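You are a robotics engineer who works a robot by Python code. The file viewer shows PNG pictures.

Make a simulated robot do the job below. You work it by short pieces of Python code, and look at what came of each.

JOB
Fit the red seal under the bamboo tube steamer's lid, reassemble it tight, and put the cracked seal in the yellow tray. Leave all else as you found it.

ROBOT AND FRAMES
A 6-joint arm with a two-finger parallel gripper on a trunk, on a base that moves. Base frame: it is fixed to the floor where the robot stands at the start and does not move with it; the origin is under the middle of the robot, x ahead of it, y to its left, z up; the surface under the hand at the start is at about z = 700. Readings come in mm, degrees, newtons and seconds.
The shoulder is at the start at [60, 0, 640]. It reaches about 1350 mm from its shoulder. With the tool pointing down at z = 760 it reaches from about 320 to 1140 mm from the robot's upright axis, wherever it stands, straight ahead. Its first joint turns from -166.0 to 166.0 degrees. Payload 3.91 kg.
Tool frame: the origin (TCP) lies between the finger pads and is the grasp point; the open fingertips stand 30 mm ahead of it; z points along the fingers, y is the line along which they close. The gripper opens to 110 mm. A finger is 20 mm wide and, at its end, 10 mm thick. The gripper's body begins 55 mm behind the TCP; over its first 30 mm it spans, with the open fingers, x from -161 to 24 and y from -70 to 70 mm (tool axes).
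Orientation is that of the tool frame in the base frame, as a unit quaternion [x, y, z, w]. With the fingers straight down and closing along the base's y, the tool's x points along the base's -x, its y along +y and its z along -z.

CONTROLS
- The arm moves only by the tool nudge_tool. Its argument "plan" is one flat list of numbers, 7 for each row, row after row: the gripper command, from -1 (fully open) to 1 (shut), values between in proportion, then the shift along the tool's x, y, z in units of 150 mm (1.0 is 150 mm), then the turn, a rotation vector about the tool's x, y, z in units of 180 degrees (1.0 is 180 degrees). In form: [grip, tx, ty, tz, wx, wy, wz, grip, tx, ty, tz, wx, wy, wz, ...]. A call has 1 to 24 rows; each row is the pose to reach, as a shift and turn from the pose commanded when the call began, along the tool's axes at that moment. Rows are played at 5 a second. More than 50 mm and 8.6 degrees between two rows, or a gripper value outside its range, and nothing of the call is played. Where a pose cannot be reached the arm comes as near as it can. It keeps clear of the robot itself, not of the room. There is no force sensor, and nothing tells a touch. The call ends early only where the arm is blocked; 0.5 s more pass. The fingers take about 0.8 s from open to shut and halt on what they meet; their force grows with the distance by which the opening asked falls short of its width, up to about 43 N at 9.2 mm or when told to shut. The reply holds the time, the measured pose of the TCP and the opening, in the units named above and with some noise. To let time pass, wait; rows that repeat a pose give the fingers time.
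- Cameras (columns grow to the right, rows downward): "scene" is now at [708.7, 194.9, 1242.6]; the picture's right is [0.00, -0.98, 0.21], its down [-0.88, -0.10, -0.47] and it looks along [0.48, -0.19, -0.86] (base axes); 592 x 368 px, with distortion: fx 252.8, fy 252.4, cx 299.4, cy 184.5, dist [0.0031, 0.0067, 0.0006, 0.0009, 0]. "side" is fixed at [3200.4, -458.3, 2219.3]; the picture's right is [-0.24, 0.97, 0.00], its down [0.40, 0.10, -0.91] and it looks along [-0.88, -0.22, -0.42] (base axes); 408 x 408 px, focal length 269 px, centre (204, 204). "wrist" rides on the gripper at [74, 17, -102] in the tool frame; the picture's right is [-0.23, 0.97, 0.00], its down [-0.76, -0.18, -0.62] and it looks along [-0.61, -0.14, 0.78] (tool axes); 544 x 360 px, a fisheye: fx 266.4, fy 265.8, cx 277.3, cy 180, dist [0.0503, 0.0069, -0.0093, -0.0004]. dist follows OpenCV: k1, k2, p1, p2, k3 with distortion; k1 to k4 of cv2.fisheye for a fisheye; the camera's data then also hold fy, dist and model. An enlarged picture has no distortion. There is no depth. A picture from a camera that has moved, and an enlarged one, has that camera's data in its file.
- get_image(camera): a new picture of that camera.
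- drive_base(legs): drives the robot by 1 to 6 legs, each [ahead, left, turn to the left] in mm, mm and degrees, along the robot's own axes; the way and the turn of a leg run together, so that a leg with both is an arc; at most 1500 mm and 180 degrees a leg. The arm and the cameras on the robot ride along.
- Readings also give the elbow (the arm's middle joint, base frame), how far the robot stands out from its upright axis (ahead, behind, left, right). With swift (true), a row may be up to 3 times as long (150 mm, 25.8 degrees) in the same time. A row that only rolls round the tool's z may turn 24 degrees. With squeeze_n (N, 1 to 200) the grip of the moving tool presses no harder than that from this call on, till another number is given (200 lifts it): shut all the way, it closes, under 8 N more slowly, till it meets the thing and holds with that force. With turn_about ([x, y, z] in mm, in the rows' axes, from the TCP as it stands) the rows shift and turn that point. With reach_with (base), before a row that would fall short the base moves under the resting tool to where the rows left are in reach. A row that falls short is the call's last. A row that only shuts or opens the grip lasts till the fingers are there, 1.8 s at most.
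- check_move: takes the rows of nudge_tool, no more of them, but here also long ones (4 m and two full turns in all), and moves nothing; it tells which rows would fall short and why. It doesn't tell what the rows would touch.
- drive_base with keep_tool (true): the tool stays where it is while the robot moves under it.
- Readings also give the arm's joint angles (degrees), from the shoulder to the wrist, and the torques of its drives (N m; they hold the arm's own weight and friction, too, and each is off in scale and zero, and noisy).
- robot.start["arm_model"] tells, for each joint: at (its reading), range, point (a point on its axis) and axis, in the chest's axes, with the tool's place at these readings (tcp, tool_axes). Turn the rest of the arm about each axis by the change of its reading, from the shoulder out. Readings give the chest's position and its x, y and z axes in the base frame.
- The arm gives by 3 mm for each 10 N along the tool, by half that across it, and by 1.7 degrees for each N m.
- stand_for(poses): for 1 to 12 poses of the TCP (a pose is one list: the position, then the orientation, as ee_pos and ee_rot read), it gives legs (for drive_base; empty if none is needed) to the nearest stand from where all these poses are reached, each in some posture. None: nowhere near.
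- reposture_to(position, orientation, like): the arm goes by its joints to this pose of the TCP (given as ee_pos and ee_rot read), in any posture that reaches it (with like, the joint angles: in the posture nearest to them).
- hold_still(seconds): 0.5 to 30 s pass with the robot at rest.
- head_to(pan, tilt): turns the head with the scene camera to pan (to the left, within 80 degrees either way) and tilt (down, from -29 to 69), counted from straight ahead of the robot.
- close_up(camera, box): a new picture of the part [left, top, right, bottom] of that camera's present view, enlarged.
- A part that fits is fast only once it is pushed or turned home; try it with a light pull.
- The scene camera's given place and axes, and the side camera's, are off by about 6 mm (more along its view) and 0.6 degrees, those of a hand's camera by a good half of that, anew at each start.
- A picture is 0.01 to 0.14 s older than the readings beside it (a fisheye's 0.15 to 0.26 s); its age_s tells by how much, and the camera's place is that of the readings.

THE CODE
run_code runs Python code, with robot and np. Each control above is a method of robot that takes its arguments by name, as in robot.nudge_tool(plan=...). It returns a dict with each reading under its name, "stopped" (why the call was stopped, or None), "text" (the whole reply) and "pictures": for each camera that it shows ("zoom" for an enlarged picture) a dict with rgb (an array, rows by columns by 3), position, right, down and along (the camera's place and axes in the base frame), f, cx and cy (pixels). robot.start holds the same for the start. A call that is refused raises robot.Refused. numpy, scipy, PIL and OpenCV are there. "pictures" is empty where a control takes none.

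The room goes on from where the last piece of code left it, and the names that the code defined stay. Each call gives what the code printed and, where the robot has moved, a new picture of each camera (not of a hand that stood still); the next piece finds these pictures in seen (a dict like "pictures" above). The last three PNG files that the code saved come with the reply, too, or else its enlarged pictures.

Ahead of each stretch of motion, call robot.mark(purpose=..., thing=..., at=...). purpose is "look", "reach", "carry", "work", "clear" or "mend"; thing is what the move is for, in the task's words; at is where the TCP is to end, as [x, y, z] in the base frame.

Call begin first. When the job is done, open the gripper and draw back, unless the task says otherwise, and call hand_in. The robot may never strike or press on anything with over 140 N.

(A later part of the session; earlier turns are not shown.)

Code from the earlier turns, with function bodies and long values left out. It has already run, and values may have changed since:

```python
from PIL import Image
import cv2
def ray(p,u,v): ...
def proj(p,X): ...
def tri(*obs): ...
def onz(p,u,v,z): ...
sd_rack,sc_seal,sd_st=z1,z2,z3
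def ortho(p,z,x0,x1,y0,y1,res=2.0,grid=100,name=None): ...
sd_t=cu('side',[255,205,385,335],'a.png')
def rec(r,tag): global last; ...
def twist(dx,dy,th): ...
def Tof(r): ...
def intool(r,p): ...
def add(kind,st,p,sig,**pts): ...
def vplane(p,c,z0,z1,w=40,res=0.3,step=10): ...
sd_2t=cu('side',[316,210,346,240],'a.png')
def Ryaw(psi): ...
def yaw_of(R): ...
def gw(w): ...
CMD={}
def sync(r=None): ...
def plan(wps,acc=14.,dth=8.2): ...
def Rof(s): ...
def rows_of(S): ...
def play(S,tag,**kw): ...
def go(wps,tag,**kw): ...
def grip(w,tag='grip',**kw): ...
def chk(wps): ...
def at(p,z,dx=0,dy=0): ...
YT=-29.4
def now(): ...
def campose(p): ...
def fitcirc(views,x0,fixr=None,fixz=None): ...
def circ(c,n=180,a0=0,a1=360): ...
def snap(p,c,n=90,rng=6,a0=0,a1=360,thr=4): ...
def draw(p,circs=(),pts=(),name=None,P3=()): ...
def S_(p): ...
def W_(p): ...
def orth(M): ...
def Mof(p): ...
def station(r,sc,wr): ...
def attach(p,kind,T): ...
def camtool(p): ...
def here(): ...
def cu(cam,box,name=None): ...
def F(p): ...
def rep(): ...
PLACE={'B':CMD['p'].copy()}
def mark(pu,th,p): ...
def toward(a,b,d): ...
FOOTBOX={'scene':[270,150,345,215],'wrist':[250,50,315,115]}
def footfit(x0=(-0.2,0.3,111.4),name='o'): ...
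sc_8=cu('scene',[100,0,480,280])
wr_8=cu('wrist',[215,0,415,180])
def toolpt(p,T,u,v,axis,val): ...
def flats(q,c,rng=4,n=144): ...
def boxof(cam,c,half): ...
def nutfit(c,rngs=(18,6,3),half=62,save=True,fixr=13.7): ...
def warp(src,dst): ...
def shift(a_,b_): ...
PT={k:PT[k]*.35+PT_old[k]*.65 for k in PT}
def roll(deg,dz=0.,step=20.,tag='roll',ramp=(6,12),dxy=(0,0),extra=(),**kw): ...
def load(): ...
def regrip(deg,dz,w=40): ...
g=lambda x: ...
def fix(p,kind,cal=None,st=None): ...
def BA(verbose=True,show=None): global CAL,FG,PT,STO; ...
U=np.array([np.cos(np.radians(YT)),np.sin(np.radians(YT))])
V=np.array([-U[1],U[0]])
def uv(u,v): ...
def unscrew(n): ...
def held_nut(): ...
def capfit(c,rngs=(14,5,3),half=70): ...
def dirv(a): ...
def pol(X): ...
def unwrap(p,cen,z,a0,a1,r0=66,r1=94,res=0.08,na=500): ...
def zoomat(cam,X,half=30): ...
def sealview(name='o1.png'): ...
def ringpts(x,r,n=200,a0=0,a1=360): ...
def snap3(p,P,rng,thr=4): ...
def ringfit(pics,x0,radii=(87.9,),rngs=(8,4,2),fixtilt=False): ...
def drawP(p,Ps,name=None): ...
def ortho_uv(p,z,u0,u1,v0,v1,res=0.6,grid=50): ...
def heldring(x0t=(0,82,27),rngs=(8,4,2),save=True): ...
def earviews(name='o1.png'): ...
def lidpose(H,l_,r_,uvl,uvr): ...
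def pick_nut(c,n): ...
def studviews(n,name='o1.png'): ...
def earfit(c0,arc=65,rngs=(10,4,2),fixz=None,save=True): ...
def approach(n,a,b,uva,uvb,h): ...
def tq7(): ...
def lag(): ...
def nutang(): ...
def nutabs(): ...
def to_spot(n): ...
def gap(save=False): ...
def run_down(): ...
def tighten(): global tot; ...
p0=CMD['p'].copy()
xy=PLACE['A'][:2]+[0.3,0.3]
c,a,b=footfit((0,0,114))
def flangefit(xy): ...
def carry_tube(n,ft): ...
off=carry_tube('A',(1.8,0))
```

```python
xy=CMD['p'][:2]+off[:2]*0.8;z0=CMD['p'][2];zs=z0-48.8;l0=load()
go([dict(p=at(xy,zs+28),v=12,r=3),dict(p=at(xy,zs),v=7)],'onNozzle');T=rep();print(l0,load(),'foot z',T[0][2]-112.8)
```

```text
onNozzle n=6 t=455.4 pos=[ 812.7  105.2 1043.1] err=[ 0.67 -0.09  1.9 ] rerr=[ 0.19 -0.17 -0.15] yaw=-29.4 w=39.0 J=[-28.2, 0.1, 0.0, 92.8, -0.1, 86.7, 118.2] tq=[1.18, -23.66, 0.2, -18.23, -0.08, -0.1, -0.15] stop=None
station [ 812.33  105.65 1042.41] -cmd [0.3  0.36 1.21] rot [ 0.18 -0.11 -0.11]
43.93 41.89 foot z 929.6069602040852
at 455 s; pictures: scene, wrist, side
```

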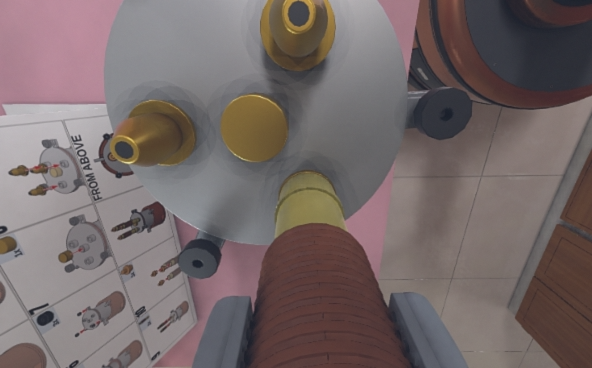

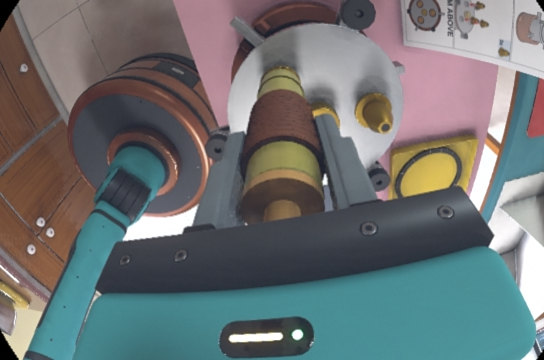

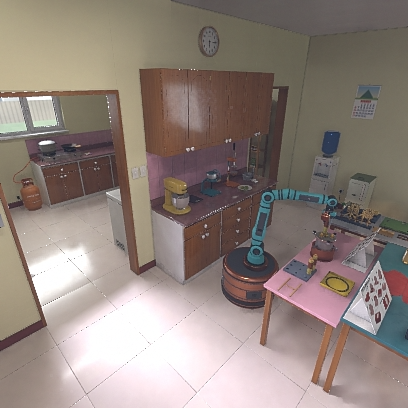

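```python
mark('work','bamboo tube',at(xy,zs))
go([dict(p=at(xy,zs-6),v=3)],'press');T=rep();print(load(),'foot z',T[0][2]-112.8)
a0=cu('scene',[270,150,345,215])
go([dict(p=at(xy,zs+3),v=4)],'pull');T=rep();print(load(),'foot z',T[0][2]-112.8)
a1=cu('scene',[270,150,345,215]);Image.fromarray(np.hstack([a0['rgb'],a1['rgb']])).save('o1.png')
```

```text
press n=2 t=456.1 pos=[ 812.6  104.1 1042.9] err=[ 0.57 -1.19  7.7 ] rerr=[ 0.5   0.11 -0.03] yaw=-29.4 w=39.0 J=[-28.0, 0.1, 0.0, 93.0, 0.1, 86.3, 118.0] tq=[2.82, -14.97, 0.25, -10.71, -0.38, 0.22, -0.27] stop=None
station [ 812.56  104.93 1042.66] -cmd [ 0.53 -0.36  7.46] rot [ 0.46  0.1  -0.09]
25.68 foot z 929.8571481327458
pull n=3 t=457.2 pos=[ 813.9  105.9 1044.5] err=[1.87 0.61 0.3 ] rerr=[ 0.22 -0.06 -0.15] yaw=-29.4 w=39.0 J=[-28.2, 0.1, 0.0, 92.7, -0.1, 86.7, 118.2] tq=[1.24, -24.69, 0.17, -19.53, -0.14, -0.02, -0.14] stop=None
station [ 813.25  105.85 1043.8 ] -cmd [ 1.22  0.56 -0.4 ] rot [ 0.23 -0.06 -0.11]
44.22 foot z 931.0046296676123
at 457 s; pictures: scene, wrist, side, o1.png
```

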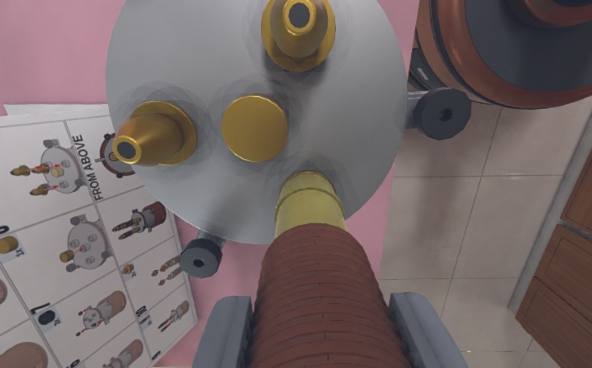

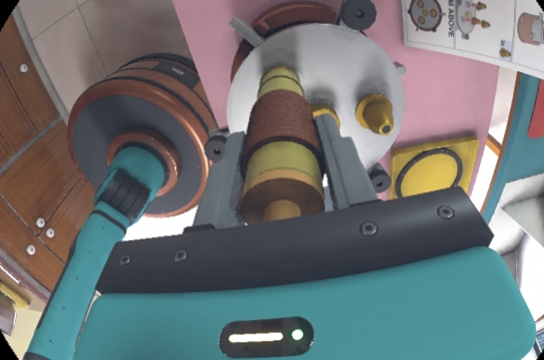

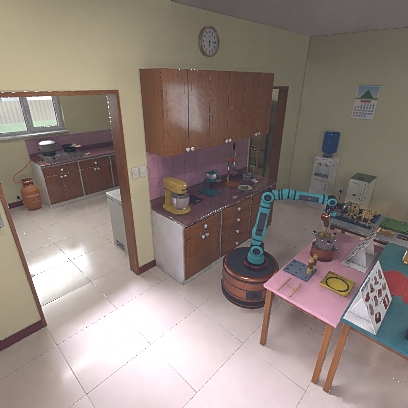

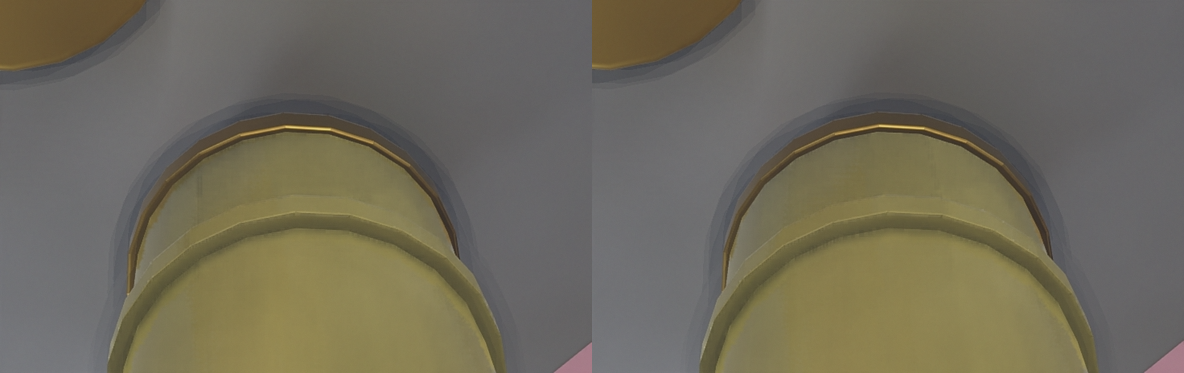

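```python
T=here()
def ringon(ps,c0,arc=70,fixr=None,rngs=(8,3,2)):
    y=CMD['yaw'];c2=np.array(c0,float)
    for rng in rngs:
        vs=[(F(p),snap(F(p),c2,50,rng,(y if p['kind']=='scene' else y+180)-arc,(y if p['kind']=='scene' else y+180)+arc)) for p in ps];c2,e=fitcirc(vs,c2,fixr=fixr)
    return c2,round(e,2)
# same view now and at the first grasp of this tube: nozzle tips and cap against the tube's node ring
sc_n=cu('scene',[100,0,480,280]);wr_n=cu('wrist',[215,0,415,180])
with np.printoptions(precision=2):
  for nm,ps in (('then',(sc_8,wr_8)),('now',(sc_n,wr_n))):
    c0=[810.5,106,932.7,17.9]
    cap=ringon(ps,[863,109.5,932.9,17.9],arc=179,rngs=(5,3,2),fixr=17.9)
    print(nm,'cap',cap)
Image.fromarray(np.hstack([cv2.resize(p['rgb'][215:335,260:390],None,fx=4,fy=4,interpolation=cv2.INTER_CUBIC) for p in (sc_8,sc_n)])).save('o1.png')
Image.fromarray(np.hstack([cv2.resize(p['rgb'][245:365,100:230],None,fx=4,fy=4,interpolation=cv2.INTER_CUBIC) for p in (wr_8,wr_n)])).save('o2.png')
sd_n=cu('side',[308,214,348,254])
Image.fromarray(np.hstack([vplane(fix(sd_2t,'side'),PT['A'],900,1000,40,.2),vplane(fix(sd_n,'side'),PT['A'],900,1000,40,.2)])).save('o3.png')
```

```text
then cap (array([862.18, 109.25, 934.1 ,  17.85]), 0.28)
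now cap (array([863.75, 110.05, 934.28,  17.82]), 0.31)
at 457 s; pictures: o1.png, o2.png, o3.png
```

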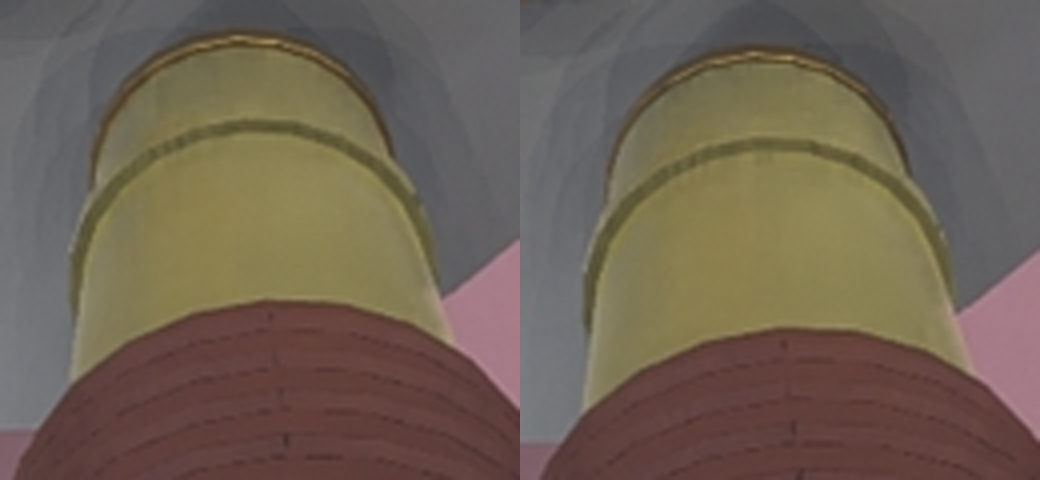

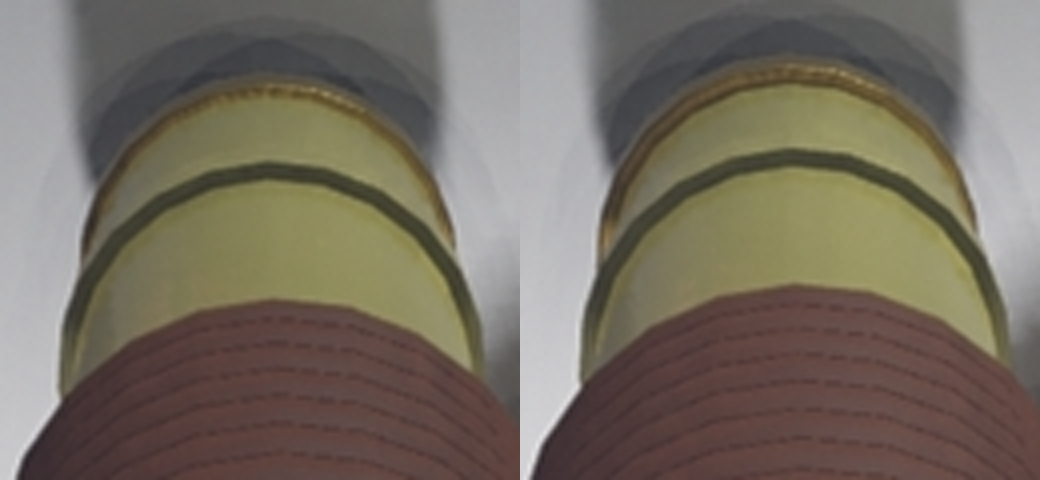

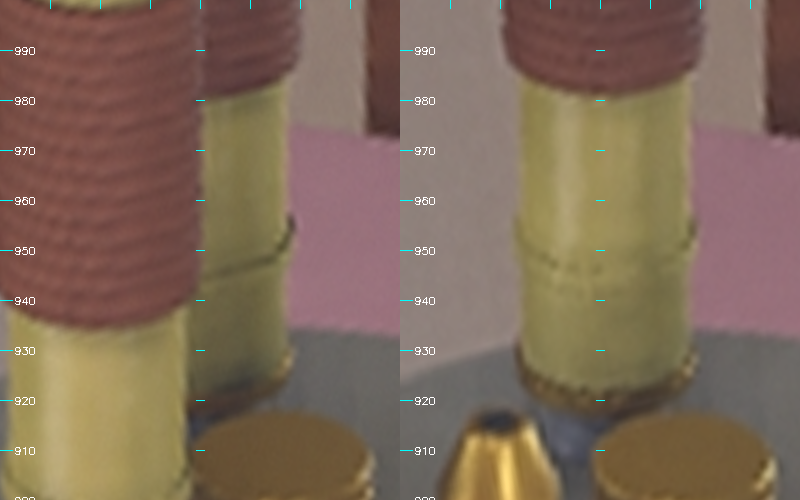

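```python
go([dict(p=at(xy,zs-11),v=4)],'press');T=rep();print(load(),'foot z',T[0][2]-112.8)
a0=cu('scene',[270,150,345,215]);c,_,_=footfit((1.1,0,112.8))
go([dict(p=at(xy,zs+4),v=5)],'pull');T=rep();print(load(),'foot z',T[0][2]-112.8)
a1=cu('scene',[270,150,345,215]);Image.fromarray(np.hstack([a0['rgb'],a1['rgb']])).save('o1.png')
```

```text
press n=4 t=458.2 pos=[ 813.3  105.3 1042.9] err=[ 1.27  0.01 12.7 ] rerr=[ 0.61  0.08 -0.15] yaw=-29.4 w=39.0 J=[-28.1, 0.1, 0.0, 93.0, 0.0, 86.2, 118.1] tq=[2.09, -9.87, 0.33, -5.68, -0.2, 0.12, -0.25] stop=None
station [ 812.77  104.89 1042.48] -cmd [ 0.74 -0.4  12.28] rot [ 0.61  0.04 -0.13]
15.549999999999999 foot z 929.6753012698866
foot [811.85 106.54 929.22  17.  ] 0.13900107027657324 in tool [  0.95  -0.03 113.27]
pull n=3 t=459.2 pos=[ 813.3  105.3 1047.4] err=[1.27 0.01 2.2 ] rerr=[ 0.33 -0.09 -0.15] yaw=-29.4 w=39.0 J=[-28.1, 0.1, 0.0, 92.6, 0.0, 86.9, 118.1] tq=[1.96, -24.81, 0.33, -19.89, -0.04, 0.13, -0.27] stop=None
station [ 812.86  105.72 1046.07] -cmd [0.82 0.43 0.87] rot [ 0.28 -0.06 -0.12]
44.7 foot z 933.266694283704
at 459 s; pictures: scene, wrist, side, o1.png
```

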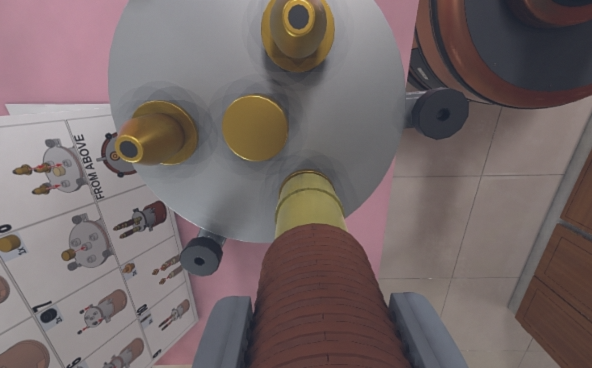

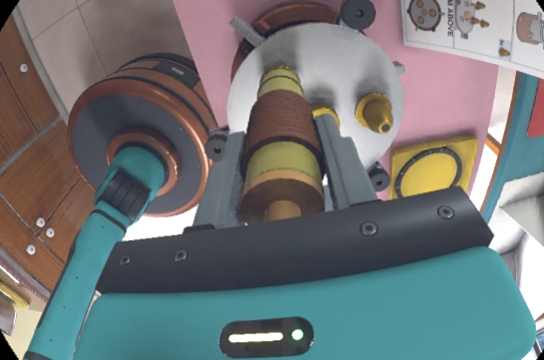

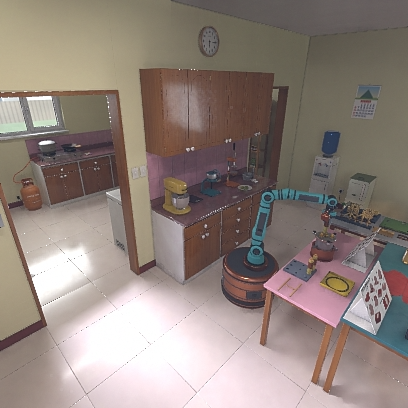

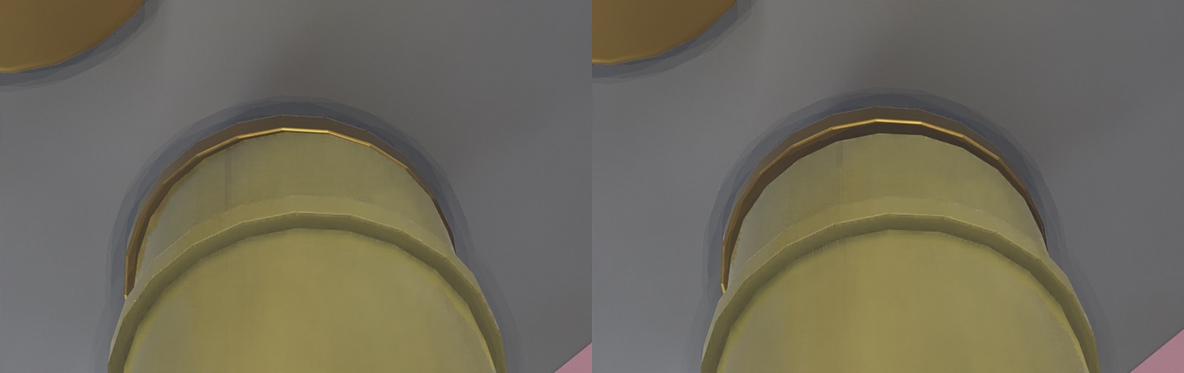

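```python
go([dict(p=at(xy,zs-1),v=4)],'seat');rep();print(load())
def next_tube(n):
    p0=CMD['p'].copy();xy=PLACE[n][:2]+[-0.5,0.4]
    mark('clear','bamboo tube',at(p0,1140))
    grip(64,'open')
    mark('reach','bamboo tube',at(xy,831))
    go([dict(p=at(p0,1148),r=24,v=28),dict(p=at(toward(p0,xy,150),1148),r=70),dict(p=at(xy,985),r=35),dict(p=at(xy,831),v=28)],'atTube');T=rep()
    a=cu('scene',FOOTBOX['scene']);b=cu('wrist',FOOTBOX['wrist']);c=np.array([*T[0][:2],718.,17]);y=CMD['yaw']
    for rng in (30,8,3):
        c,e=fitcirc([(F(a),snap(F(a),c,30,rng,y-60,y+60))],c,fixr=17,fixz=718.2)
    ft=T[1].T@(c[:3]-T[0]);print('foot in tool',ft,e);draw(F(a),[c],name='o1.png');return ft
ft=next_tube('C')
```

```text
seat n=2 t=459.9 pos=[ 812.7  104.9 1043.7] err=[ 0.67 -0.39  3.5 ] rerr=[ 0.33 -0.09 -0.15] yaw=-29.4 w=39.0 J=[-28.1, 0.1, 0.0, 92.9, -0.1, 86.5, 118.1] tq=[1.42, -22.29, 0.3, -16.84, -0.17, -0.02, -0.17] stop=None
station [ 812.74  105.77 1042.69] -cmd [0.71 0.48 2.49] rot [ 0.34 -0.09 -0.12]
39.129999999999995
open n=1 t=460.5 pos=[ 813.3  105.9 1041.8] err=[1.27 0.61 1.6 ] rerr=[ 0.22 -0.06 -0.15] yaw=-29.4 w=64.1 J=[-28.1, 0.1, 0.0, 93.1, -0.1, 86.4, 118.1] tq=[0.87, -24.62, 0.3, -19.38, -0.06, -0.09, -0.13] stop=None
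atTube n=21 t=466.0 pos=[1188.3  -35.7  830.4] err=[-0.13  0.91 -0.6 ] rerr=[ 0.33 -0.09 -0.15] yaw=-29.4 w=64.1 J=[10.9, 3.6, 0.0, 111.4, 0.2, 64.5, 79.0] tq=[1.33, -26.87, 0.48, -17.92, -0.03, -0.15, -0.21] stop=None
station [1188.2   -35.56  830.8 ] -cmd [-0.23  1.04 -0.2 ] rot [ 0.3  -0.02 -0.08]
foot in tool [ -1.6   0.2 112.6] 0.05016272929990971
at 466 s; pictures: scene, wrist, side, o1.png
```

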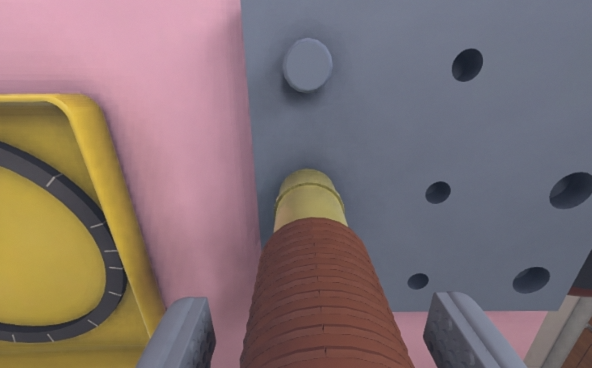

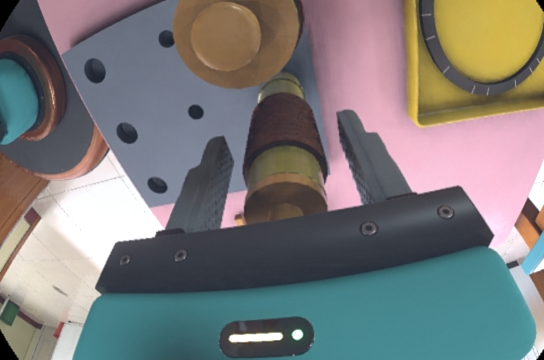

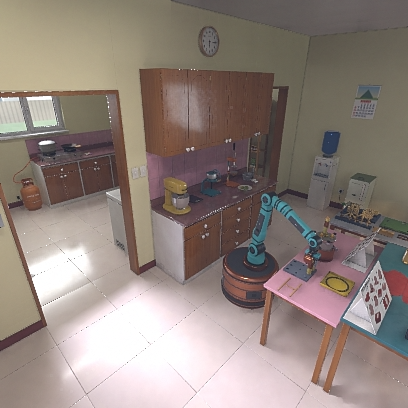

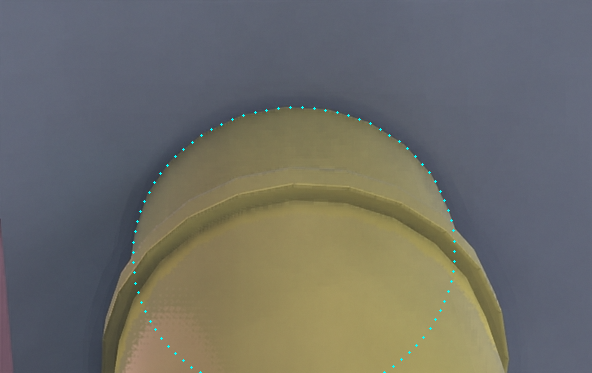

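```python
off=carry_tube('C',ft)
```

```text
closeTube n=1 t=466.8 pos=[1188.   -35.8  830.3] err=[-0.43  0.81 -0.7 ] rerr=[ 0.25  0.05 -0.15] yaw=-29.4 w=39.0 J=[10.9, 3.6, 0.0, 111.4, 0.3, 64.6, 78.9] tq=[1.57, -25.93, 0.03, -18.05, -0.07, -0.15, -0.2] stop=None
overNozzle n=19 t=472.0 pos=[ 884.4  155.  1090.6] err=[-0.2  -0.79  0.6 ] rerr=[ 0.22 -0.06 -0.15] yaw=-29.4 w=39.0 J=[-22.0, 5.9, 0.0, 81.2, 0.0, 92.5, 112.0] tq=[1.07, -29.53, 0.58, -19.69, -0.1, -0.05, -0.23] stop=None
station [ 883.72  155.14 1090.48] -cmd [-0.89 -0.65  0.48] rot [ 0.17 -0.01 -0.12]
foot [885.98 154.67 978.68  17.  ] 0.0632881152925975 in tool [ -2.35   0.4  111.79]
flange [886.59 156.75 930.97  18.08] 0.18
off [  0.6   2.1 -47.7]
at 472 s; pictures: scene, wrist, side, o1.png, o2.png
```

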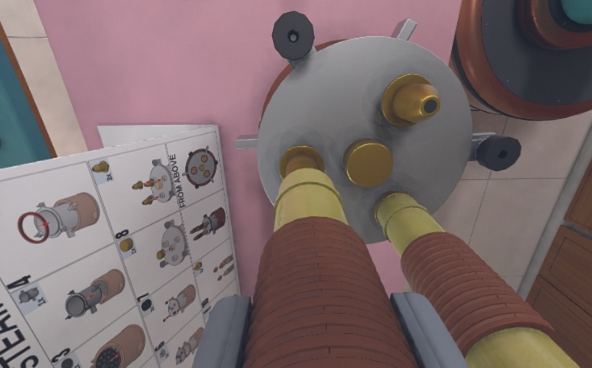

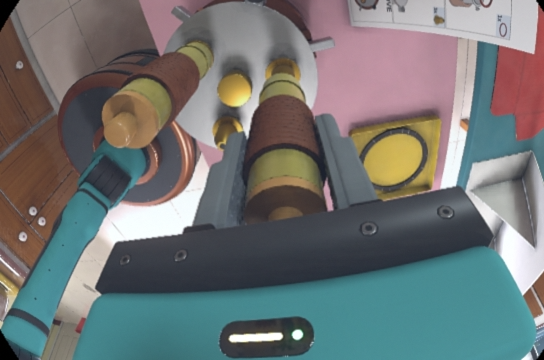

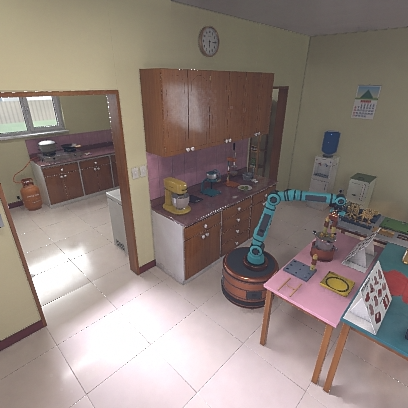

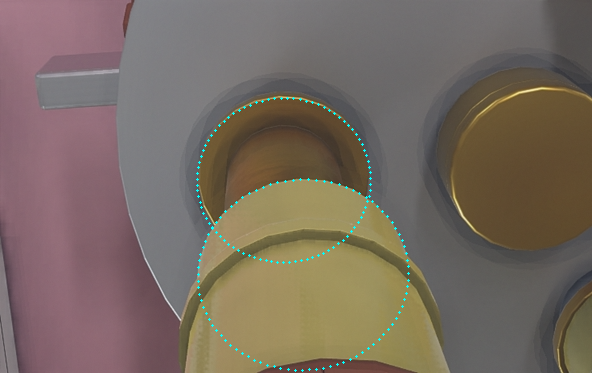

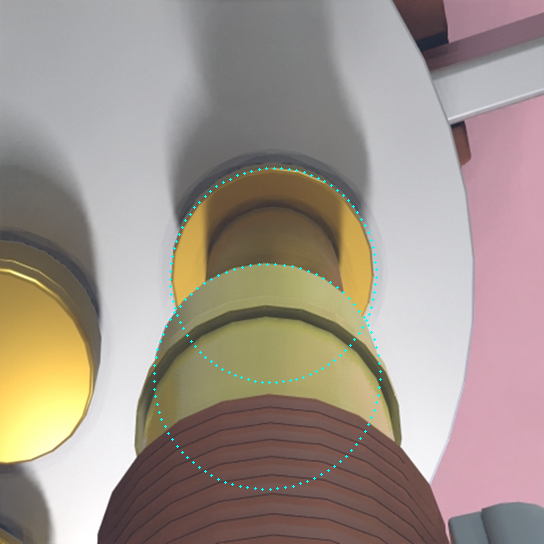

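```python
xy=CMD['p'][:2]+[0.3,1.5];zs=CMD['p'][2]-49.3;l0=load()
go([dict(p=at(xy,zs+28),v=12,r=3),dict(p=at(xy,zs+3),v=7),dict(p=at(xy,zs-4),v=3.5)],'onNozzle');T=rep();print(l0,load(),'foot z',T[0][2]-111.8)
c,a,b=footfit((-2.3,0.4,111.8));Image.fromarray(a['rgb']).save('o1.png')
```

```text
onNozzle n=8 t=473.9 pos=[ 887.1  156.8 1042.3] err=[ 2.2  -0.49  5.6 ] rerr=[ 0.34  0.39 -0.15] yaw=-29.4 w=39.0 J=[-21.7, 5.6, 0.0, 86.7, 0.3, 87.2, 111.7] tq=[1.75, -24.66, 0.46, -15.86, -0.39, 0.12, -0.14] stop=None
station [ 885.88  156.83 1041.94] -cmd [ 0.97 -0.47  5.24] rot [ 0.37  0.29 -0.12]
49.22 40.519999999999996 foot z 930.1395297296779
foot [887.55 156.64 929.76  17.  ] 0.1455591329371778 in tool [ -2.4    0.32 112.16]
at 474 s; pictures: scene, wrist, side, o1.png
```

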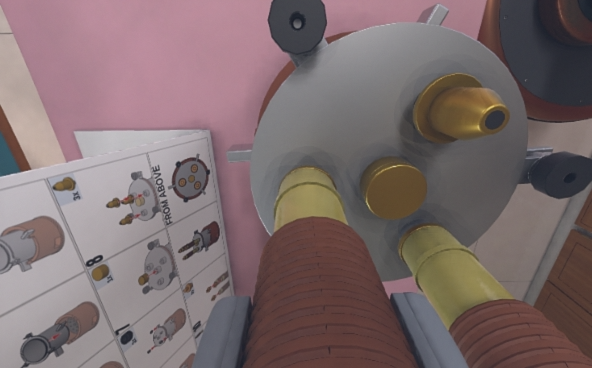

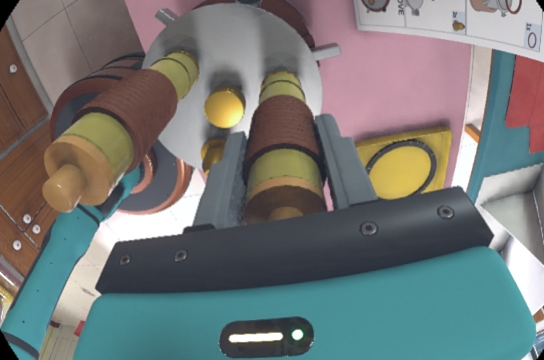

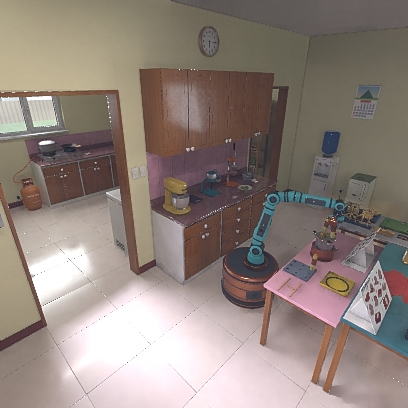

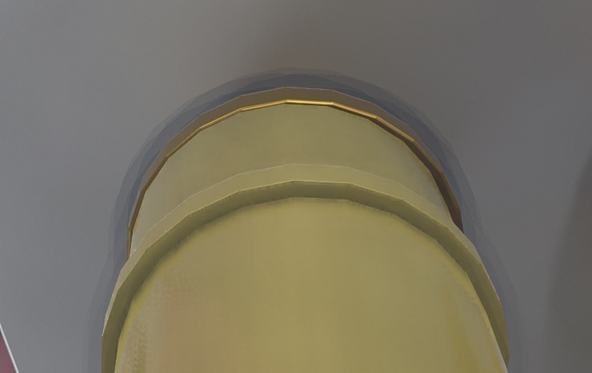

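```python
go([dict(p=at(xy,zs-0.5),v=5)],'ease')
PLACE['B'][:2]+=[0.6,0.0]
ft=next_tube('B')
assert np.abs(ft[:2]).max()<4.5
off=carry_tube('B',ft)
```

```text
ease n=1 t=474.8 pos=[ 887.2  157.1 1042.3] err=[ 2.3  -0.19  2.1 ] rerr=[ 0.2   0.3  -0.15] yaw=-29.4 w=39.0 J=[-21.7, 5.6, 0.0, 86.6, 0.3, 87.3, 111.8] tq=[2.91, -28.5, 0.58, -18.65, -0.7, -0.02, -0.22] stop=None
open n=1 t=475.5 pos=[ 886.6  157.8 1041.3] err=[1.7  0.51 1.1 ] rerr=[ 0.41 -0.23 -0.03] yaw=-29.4 w=64.1 J=[-21.9, 5.6, 0.0, 86.7, -0.3, 87.2, 112.0] tq=[1.05, -29.07, 0.32, -18.75, -0.03, -0.08, -0.13] stop=None
atTube n=19 t=480.3 pos=[1130.2    0.4  831.5] err=[1.43 1.36 0.5 ] rerr=[ 0.36  0.02 -0.15] yaw=-29.4 w=64.1 J=[4.4, 2.9, 0.0, 112.2, 0.1, 64.4, 85.5] tq=[0.98, -26.16, 0.32, -18.03, 0.01, -0.25, -0.16] stop=None
station [1130.2     0.32  831.36] -cmd [1.43 1.28 0.36] rot [ 0.32 -0.07 -0.11]
foot in tool [  0.7  -0.8 113.2] 0.05098202522756925
closeTube n=1 t=481.3 pos=[1130.4    1.6  832.2] err=[1.63 2.56 1.2 ] rerr=[ 0.25  0.05 -0.15] yaw=-29.4 w=39.1 J=[4.4, 3.1, 0.0, 112.0, 0.2, 64.6, 85.5] tq=[1.9, -25.26, 0.32, -18.41, 0.1, -0.32, -0.25] stop=None
overNozzle n=17 t=485.6 pos=[ 893.1   66.7 1089.9] err=[ 0.31  1.45 -0.1 ] rerr=[ 0.25  0.05 -0.15] yaw=-29.4 w=39.1 J=[-19.9, -2.5, 0.0, 90.8, 0.0, 91.3, 109.9] tq=[1.54, -21.13, 0.26, -19.72, -0.01, -0.09, -0.24] stop=None
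station [ 893.34   67.17 1089.64] -cmd [ 0.55  1.93 -0.36] rot [ 0.25 -0.   -0.16]
foot [893.62  67.   977.32  17.  ] 0.07801045256913043 in tool [ -0.57  -0.45 112.32]
flange [890.96  67.49 929.66  18.09] 0.13
off [ -2.7   0.5 -47.7]
at 486 s; pictures: scene, wrist, side, o1.png, o2.png
```

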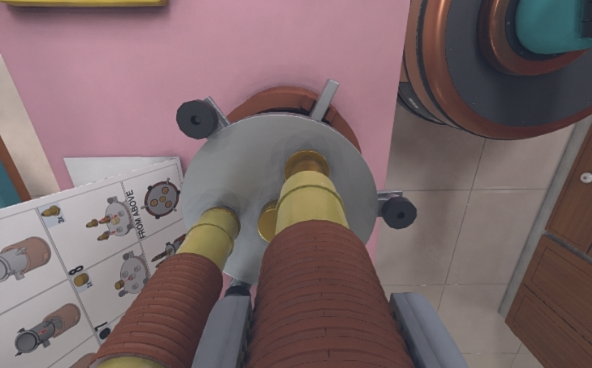

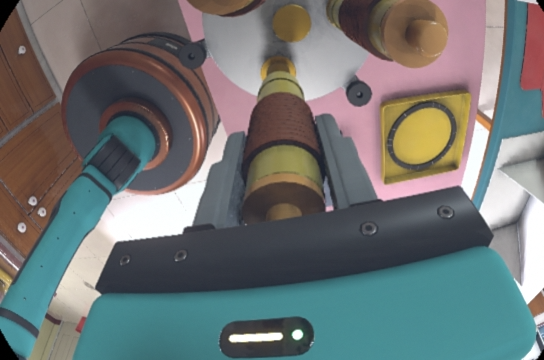

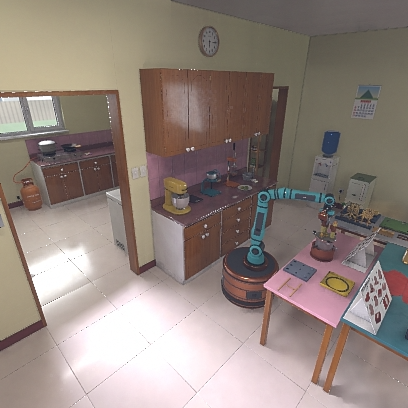

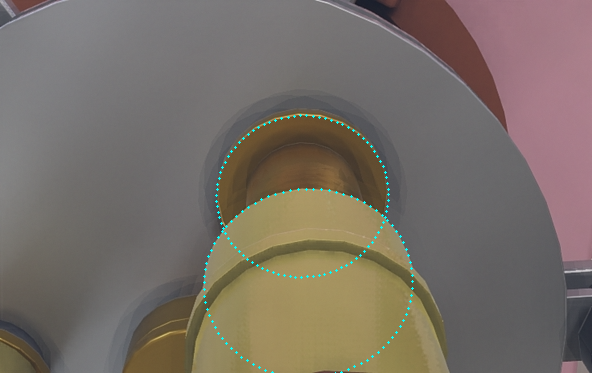

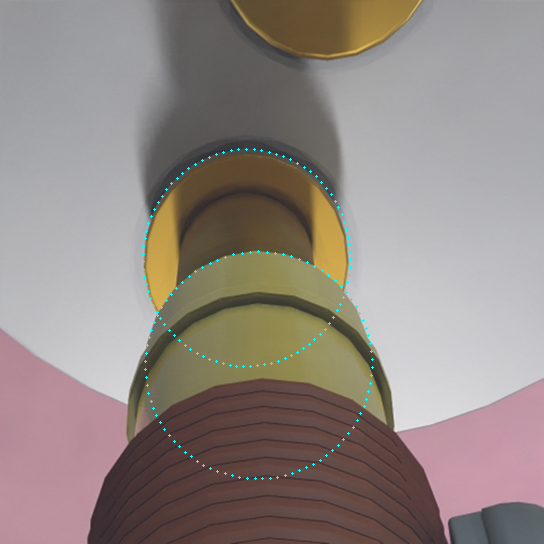

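```python
xy=CMD['p'][:2]+[-2.1,0.7];zs=CMD['p'][2]-48.2;l0=load()
go([dict(p=at(xy,zs+28),v=12,r=3),dict(p=at(xy,zs+3),v=7),dict(p=at(xy,zs-4.5),v=3.5)],'onNozzle');T=rep();print(l0,load(),'foot z',T[0][2]-112.3)
c,a,b=footfit((-0.5,-0.4,112.3));Image.fromarray(a['rgb']).save('o1.png')
```

```text
onNozzle n=8 t=487.5 pos=[ 890.9   65.6 1043.4] err=[ 0.21 -0.35  6.1 ] rerr=[ 0.41 -0.23 -0.03] yaw=-29.4 w=39.1 J=[-20.2, -2.9, 0.0, 96.2, -0.1, 86.3, 110.2] tq=[0.67, -16.06, 0.41, -14.83, 0.21, 0.04, -0.26] stop=None
station [ 891.02   66.24 1042.16] -cmd [0.32 0.3  4.86] rot [ 0.35 -0.18 -0.09]
40.849999999999994 30.89 foot z 929.8567145864122
foot [891.66  65.92 928.87  17.  ] 0.2886869060205014 in tool [ -0.75  -0.73 113.28]
at 488 s; pictures: scene, wrist, side, o1.png
```

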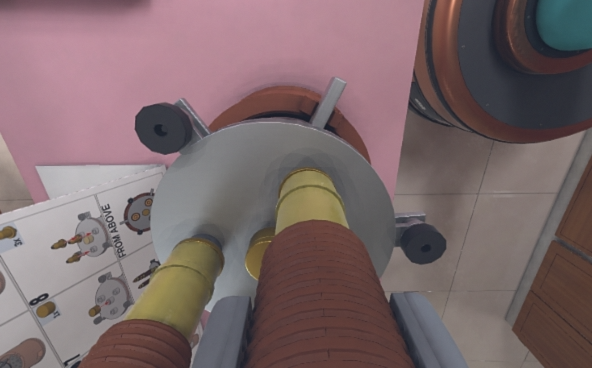

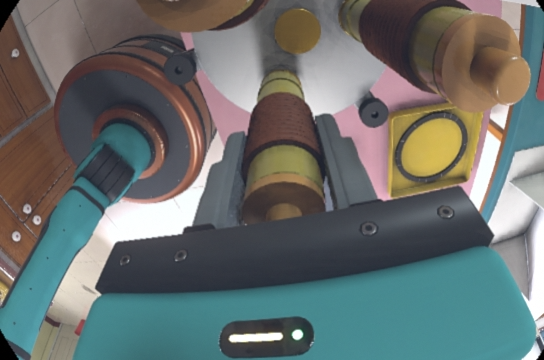

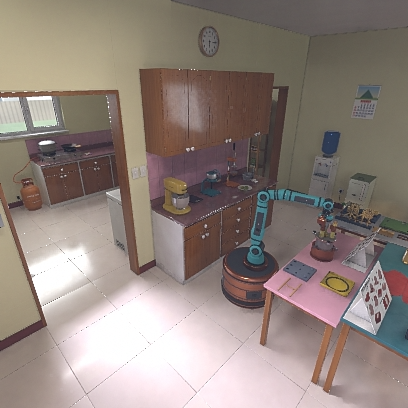

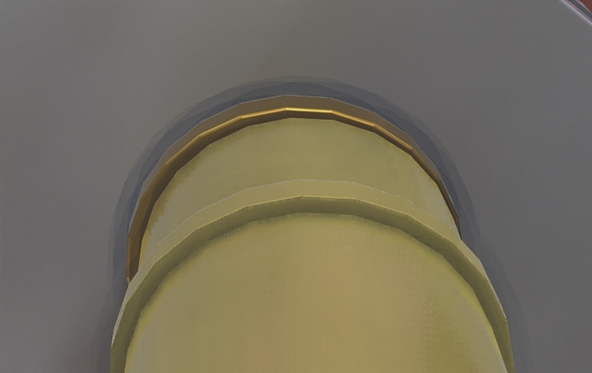

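```python
end=np.array([*(xy-90*V+40*U),1210])
mark('clear','bamboo tube steamer',end)
go([dict(p=at(xy,zs-0.5),v=5)],'ease')
grip(66,'open')
go([dict(p=at(xy,1165),r=30,v=28),dict(p=end,w=110)],'away');rep()
f1=cu('side',[300,210,355,265]);f2=cu('side',[255,205,385,335])
Image.fromarray(np.vstack([np.hstack([sd_st['rgb'],f1['rgb']]),np.hstack([sd_t['rgb'],f2['rgb']])])).save('o1.png')
f3=cu('side',[316,210,346,240])
Image.fromarray(np.hstack([sd_2t['rgb'],f3['rgb']])).save('o2.png')
f4=cu('scene',[30,110,330,368],'o3.png')
```

```text
ease n=1 t=488.0 pos=[ 890.8   66.  1043.4] err=[0.11 0.05 2.1 ] rerr=[ 0.22 -0.06 -0.15] yaw=-29.4 w=39.1 J=[-20.2, -2.9, 0.0, 96.1, -0.2, 86.5, 110.2] tq=[0.77, -19.95, -0.06, -18.42, 0.21, -0.21, -0.18] stop=None
open n=1 t=488.6 pos=[ 889.2   67.3 1041.5] err=[-1.49  1.35  0.2 ] rerr=[ 0.22 -0.06 -0.15] yaw=-29.4 w=66.2 J=[-20.3, -2.8, 0.0, 96.1, -0.2, 86.5, 110.3] tq=[2.14, -21.7, 0.29, -19.2, 0.05, -0.18, -0.25] stop=None
away n=9 t=490.9 pos=[ 881.6  -32.5 1211.7] err=[ 0.24 -0.4   1.7 ] rerr=[ 0.16 -0.28 -0.15] yaw=-29.4 w=110.0 J=[-19.5, -9.3, 0.0, 84.4, -0.3, 104.5, 109.5] tq=[1.73, -14.29, -0.09, -17.74, -0.09, -0.09, -0.23] stop=None
station [ 881.12  -31.8  1211.23] -cmd [-0.24  0.3   1.23] rot [ 0.2  -0.32 -0.17]
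at 491 s; pictures: scene, wrist, side, o1.png, o2.png, o3.png
```

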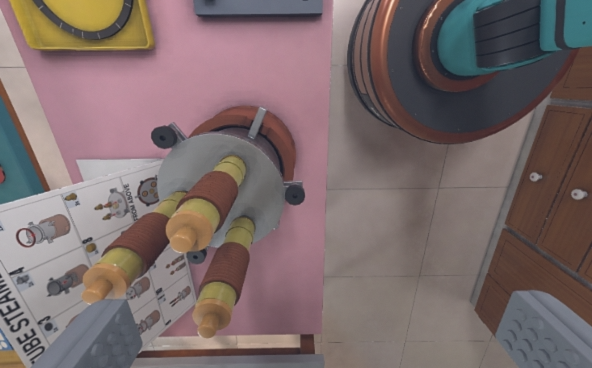

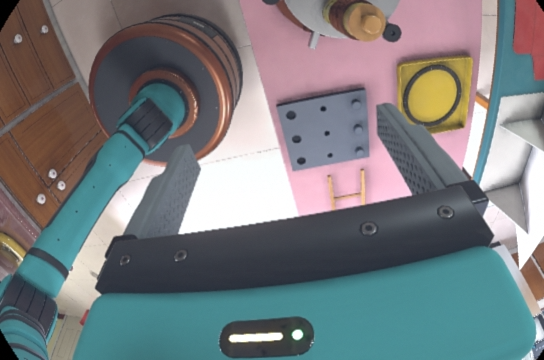

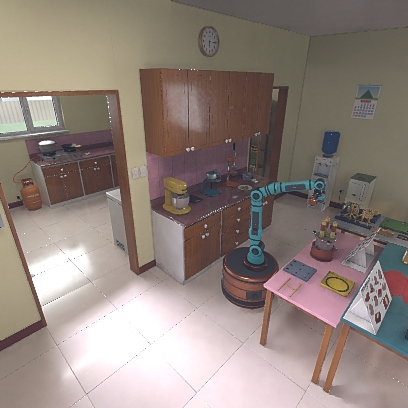

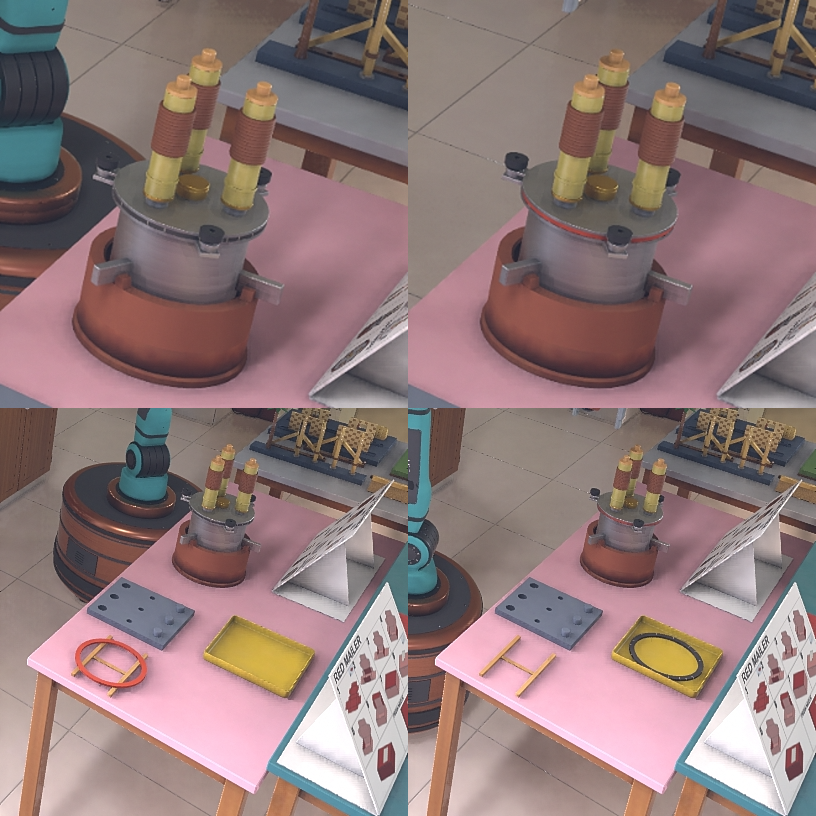

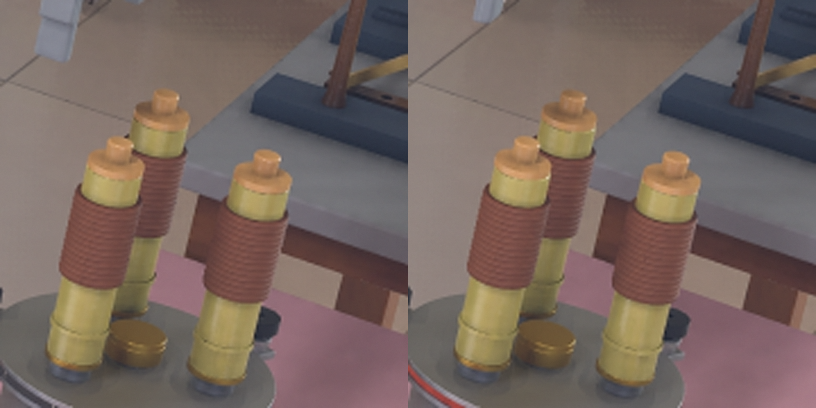

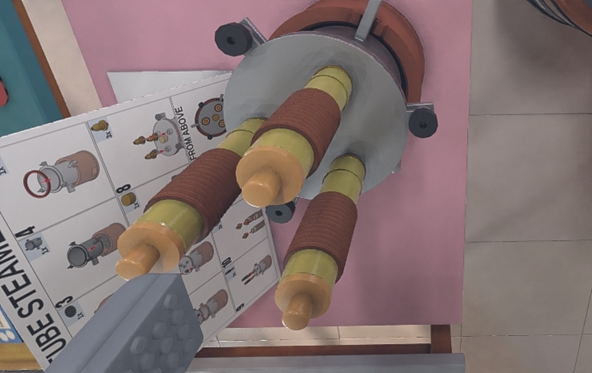

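Request:
hand_in()

```text
Handed in.
```

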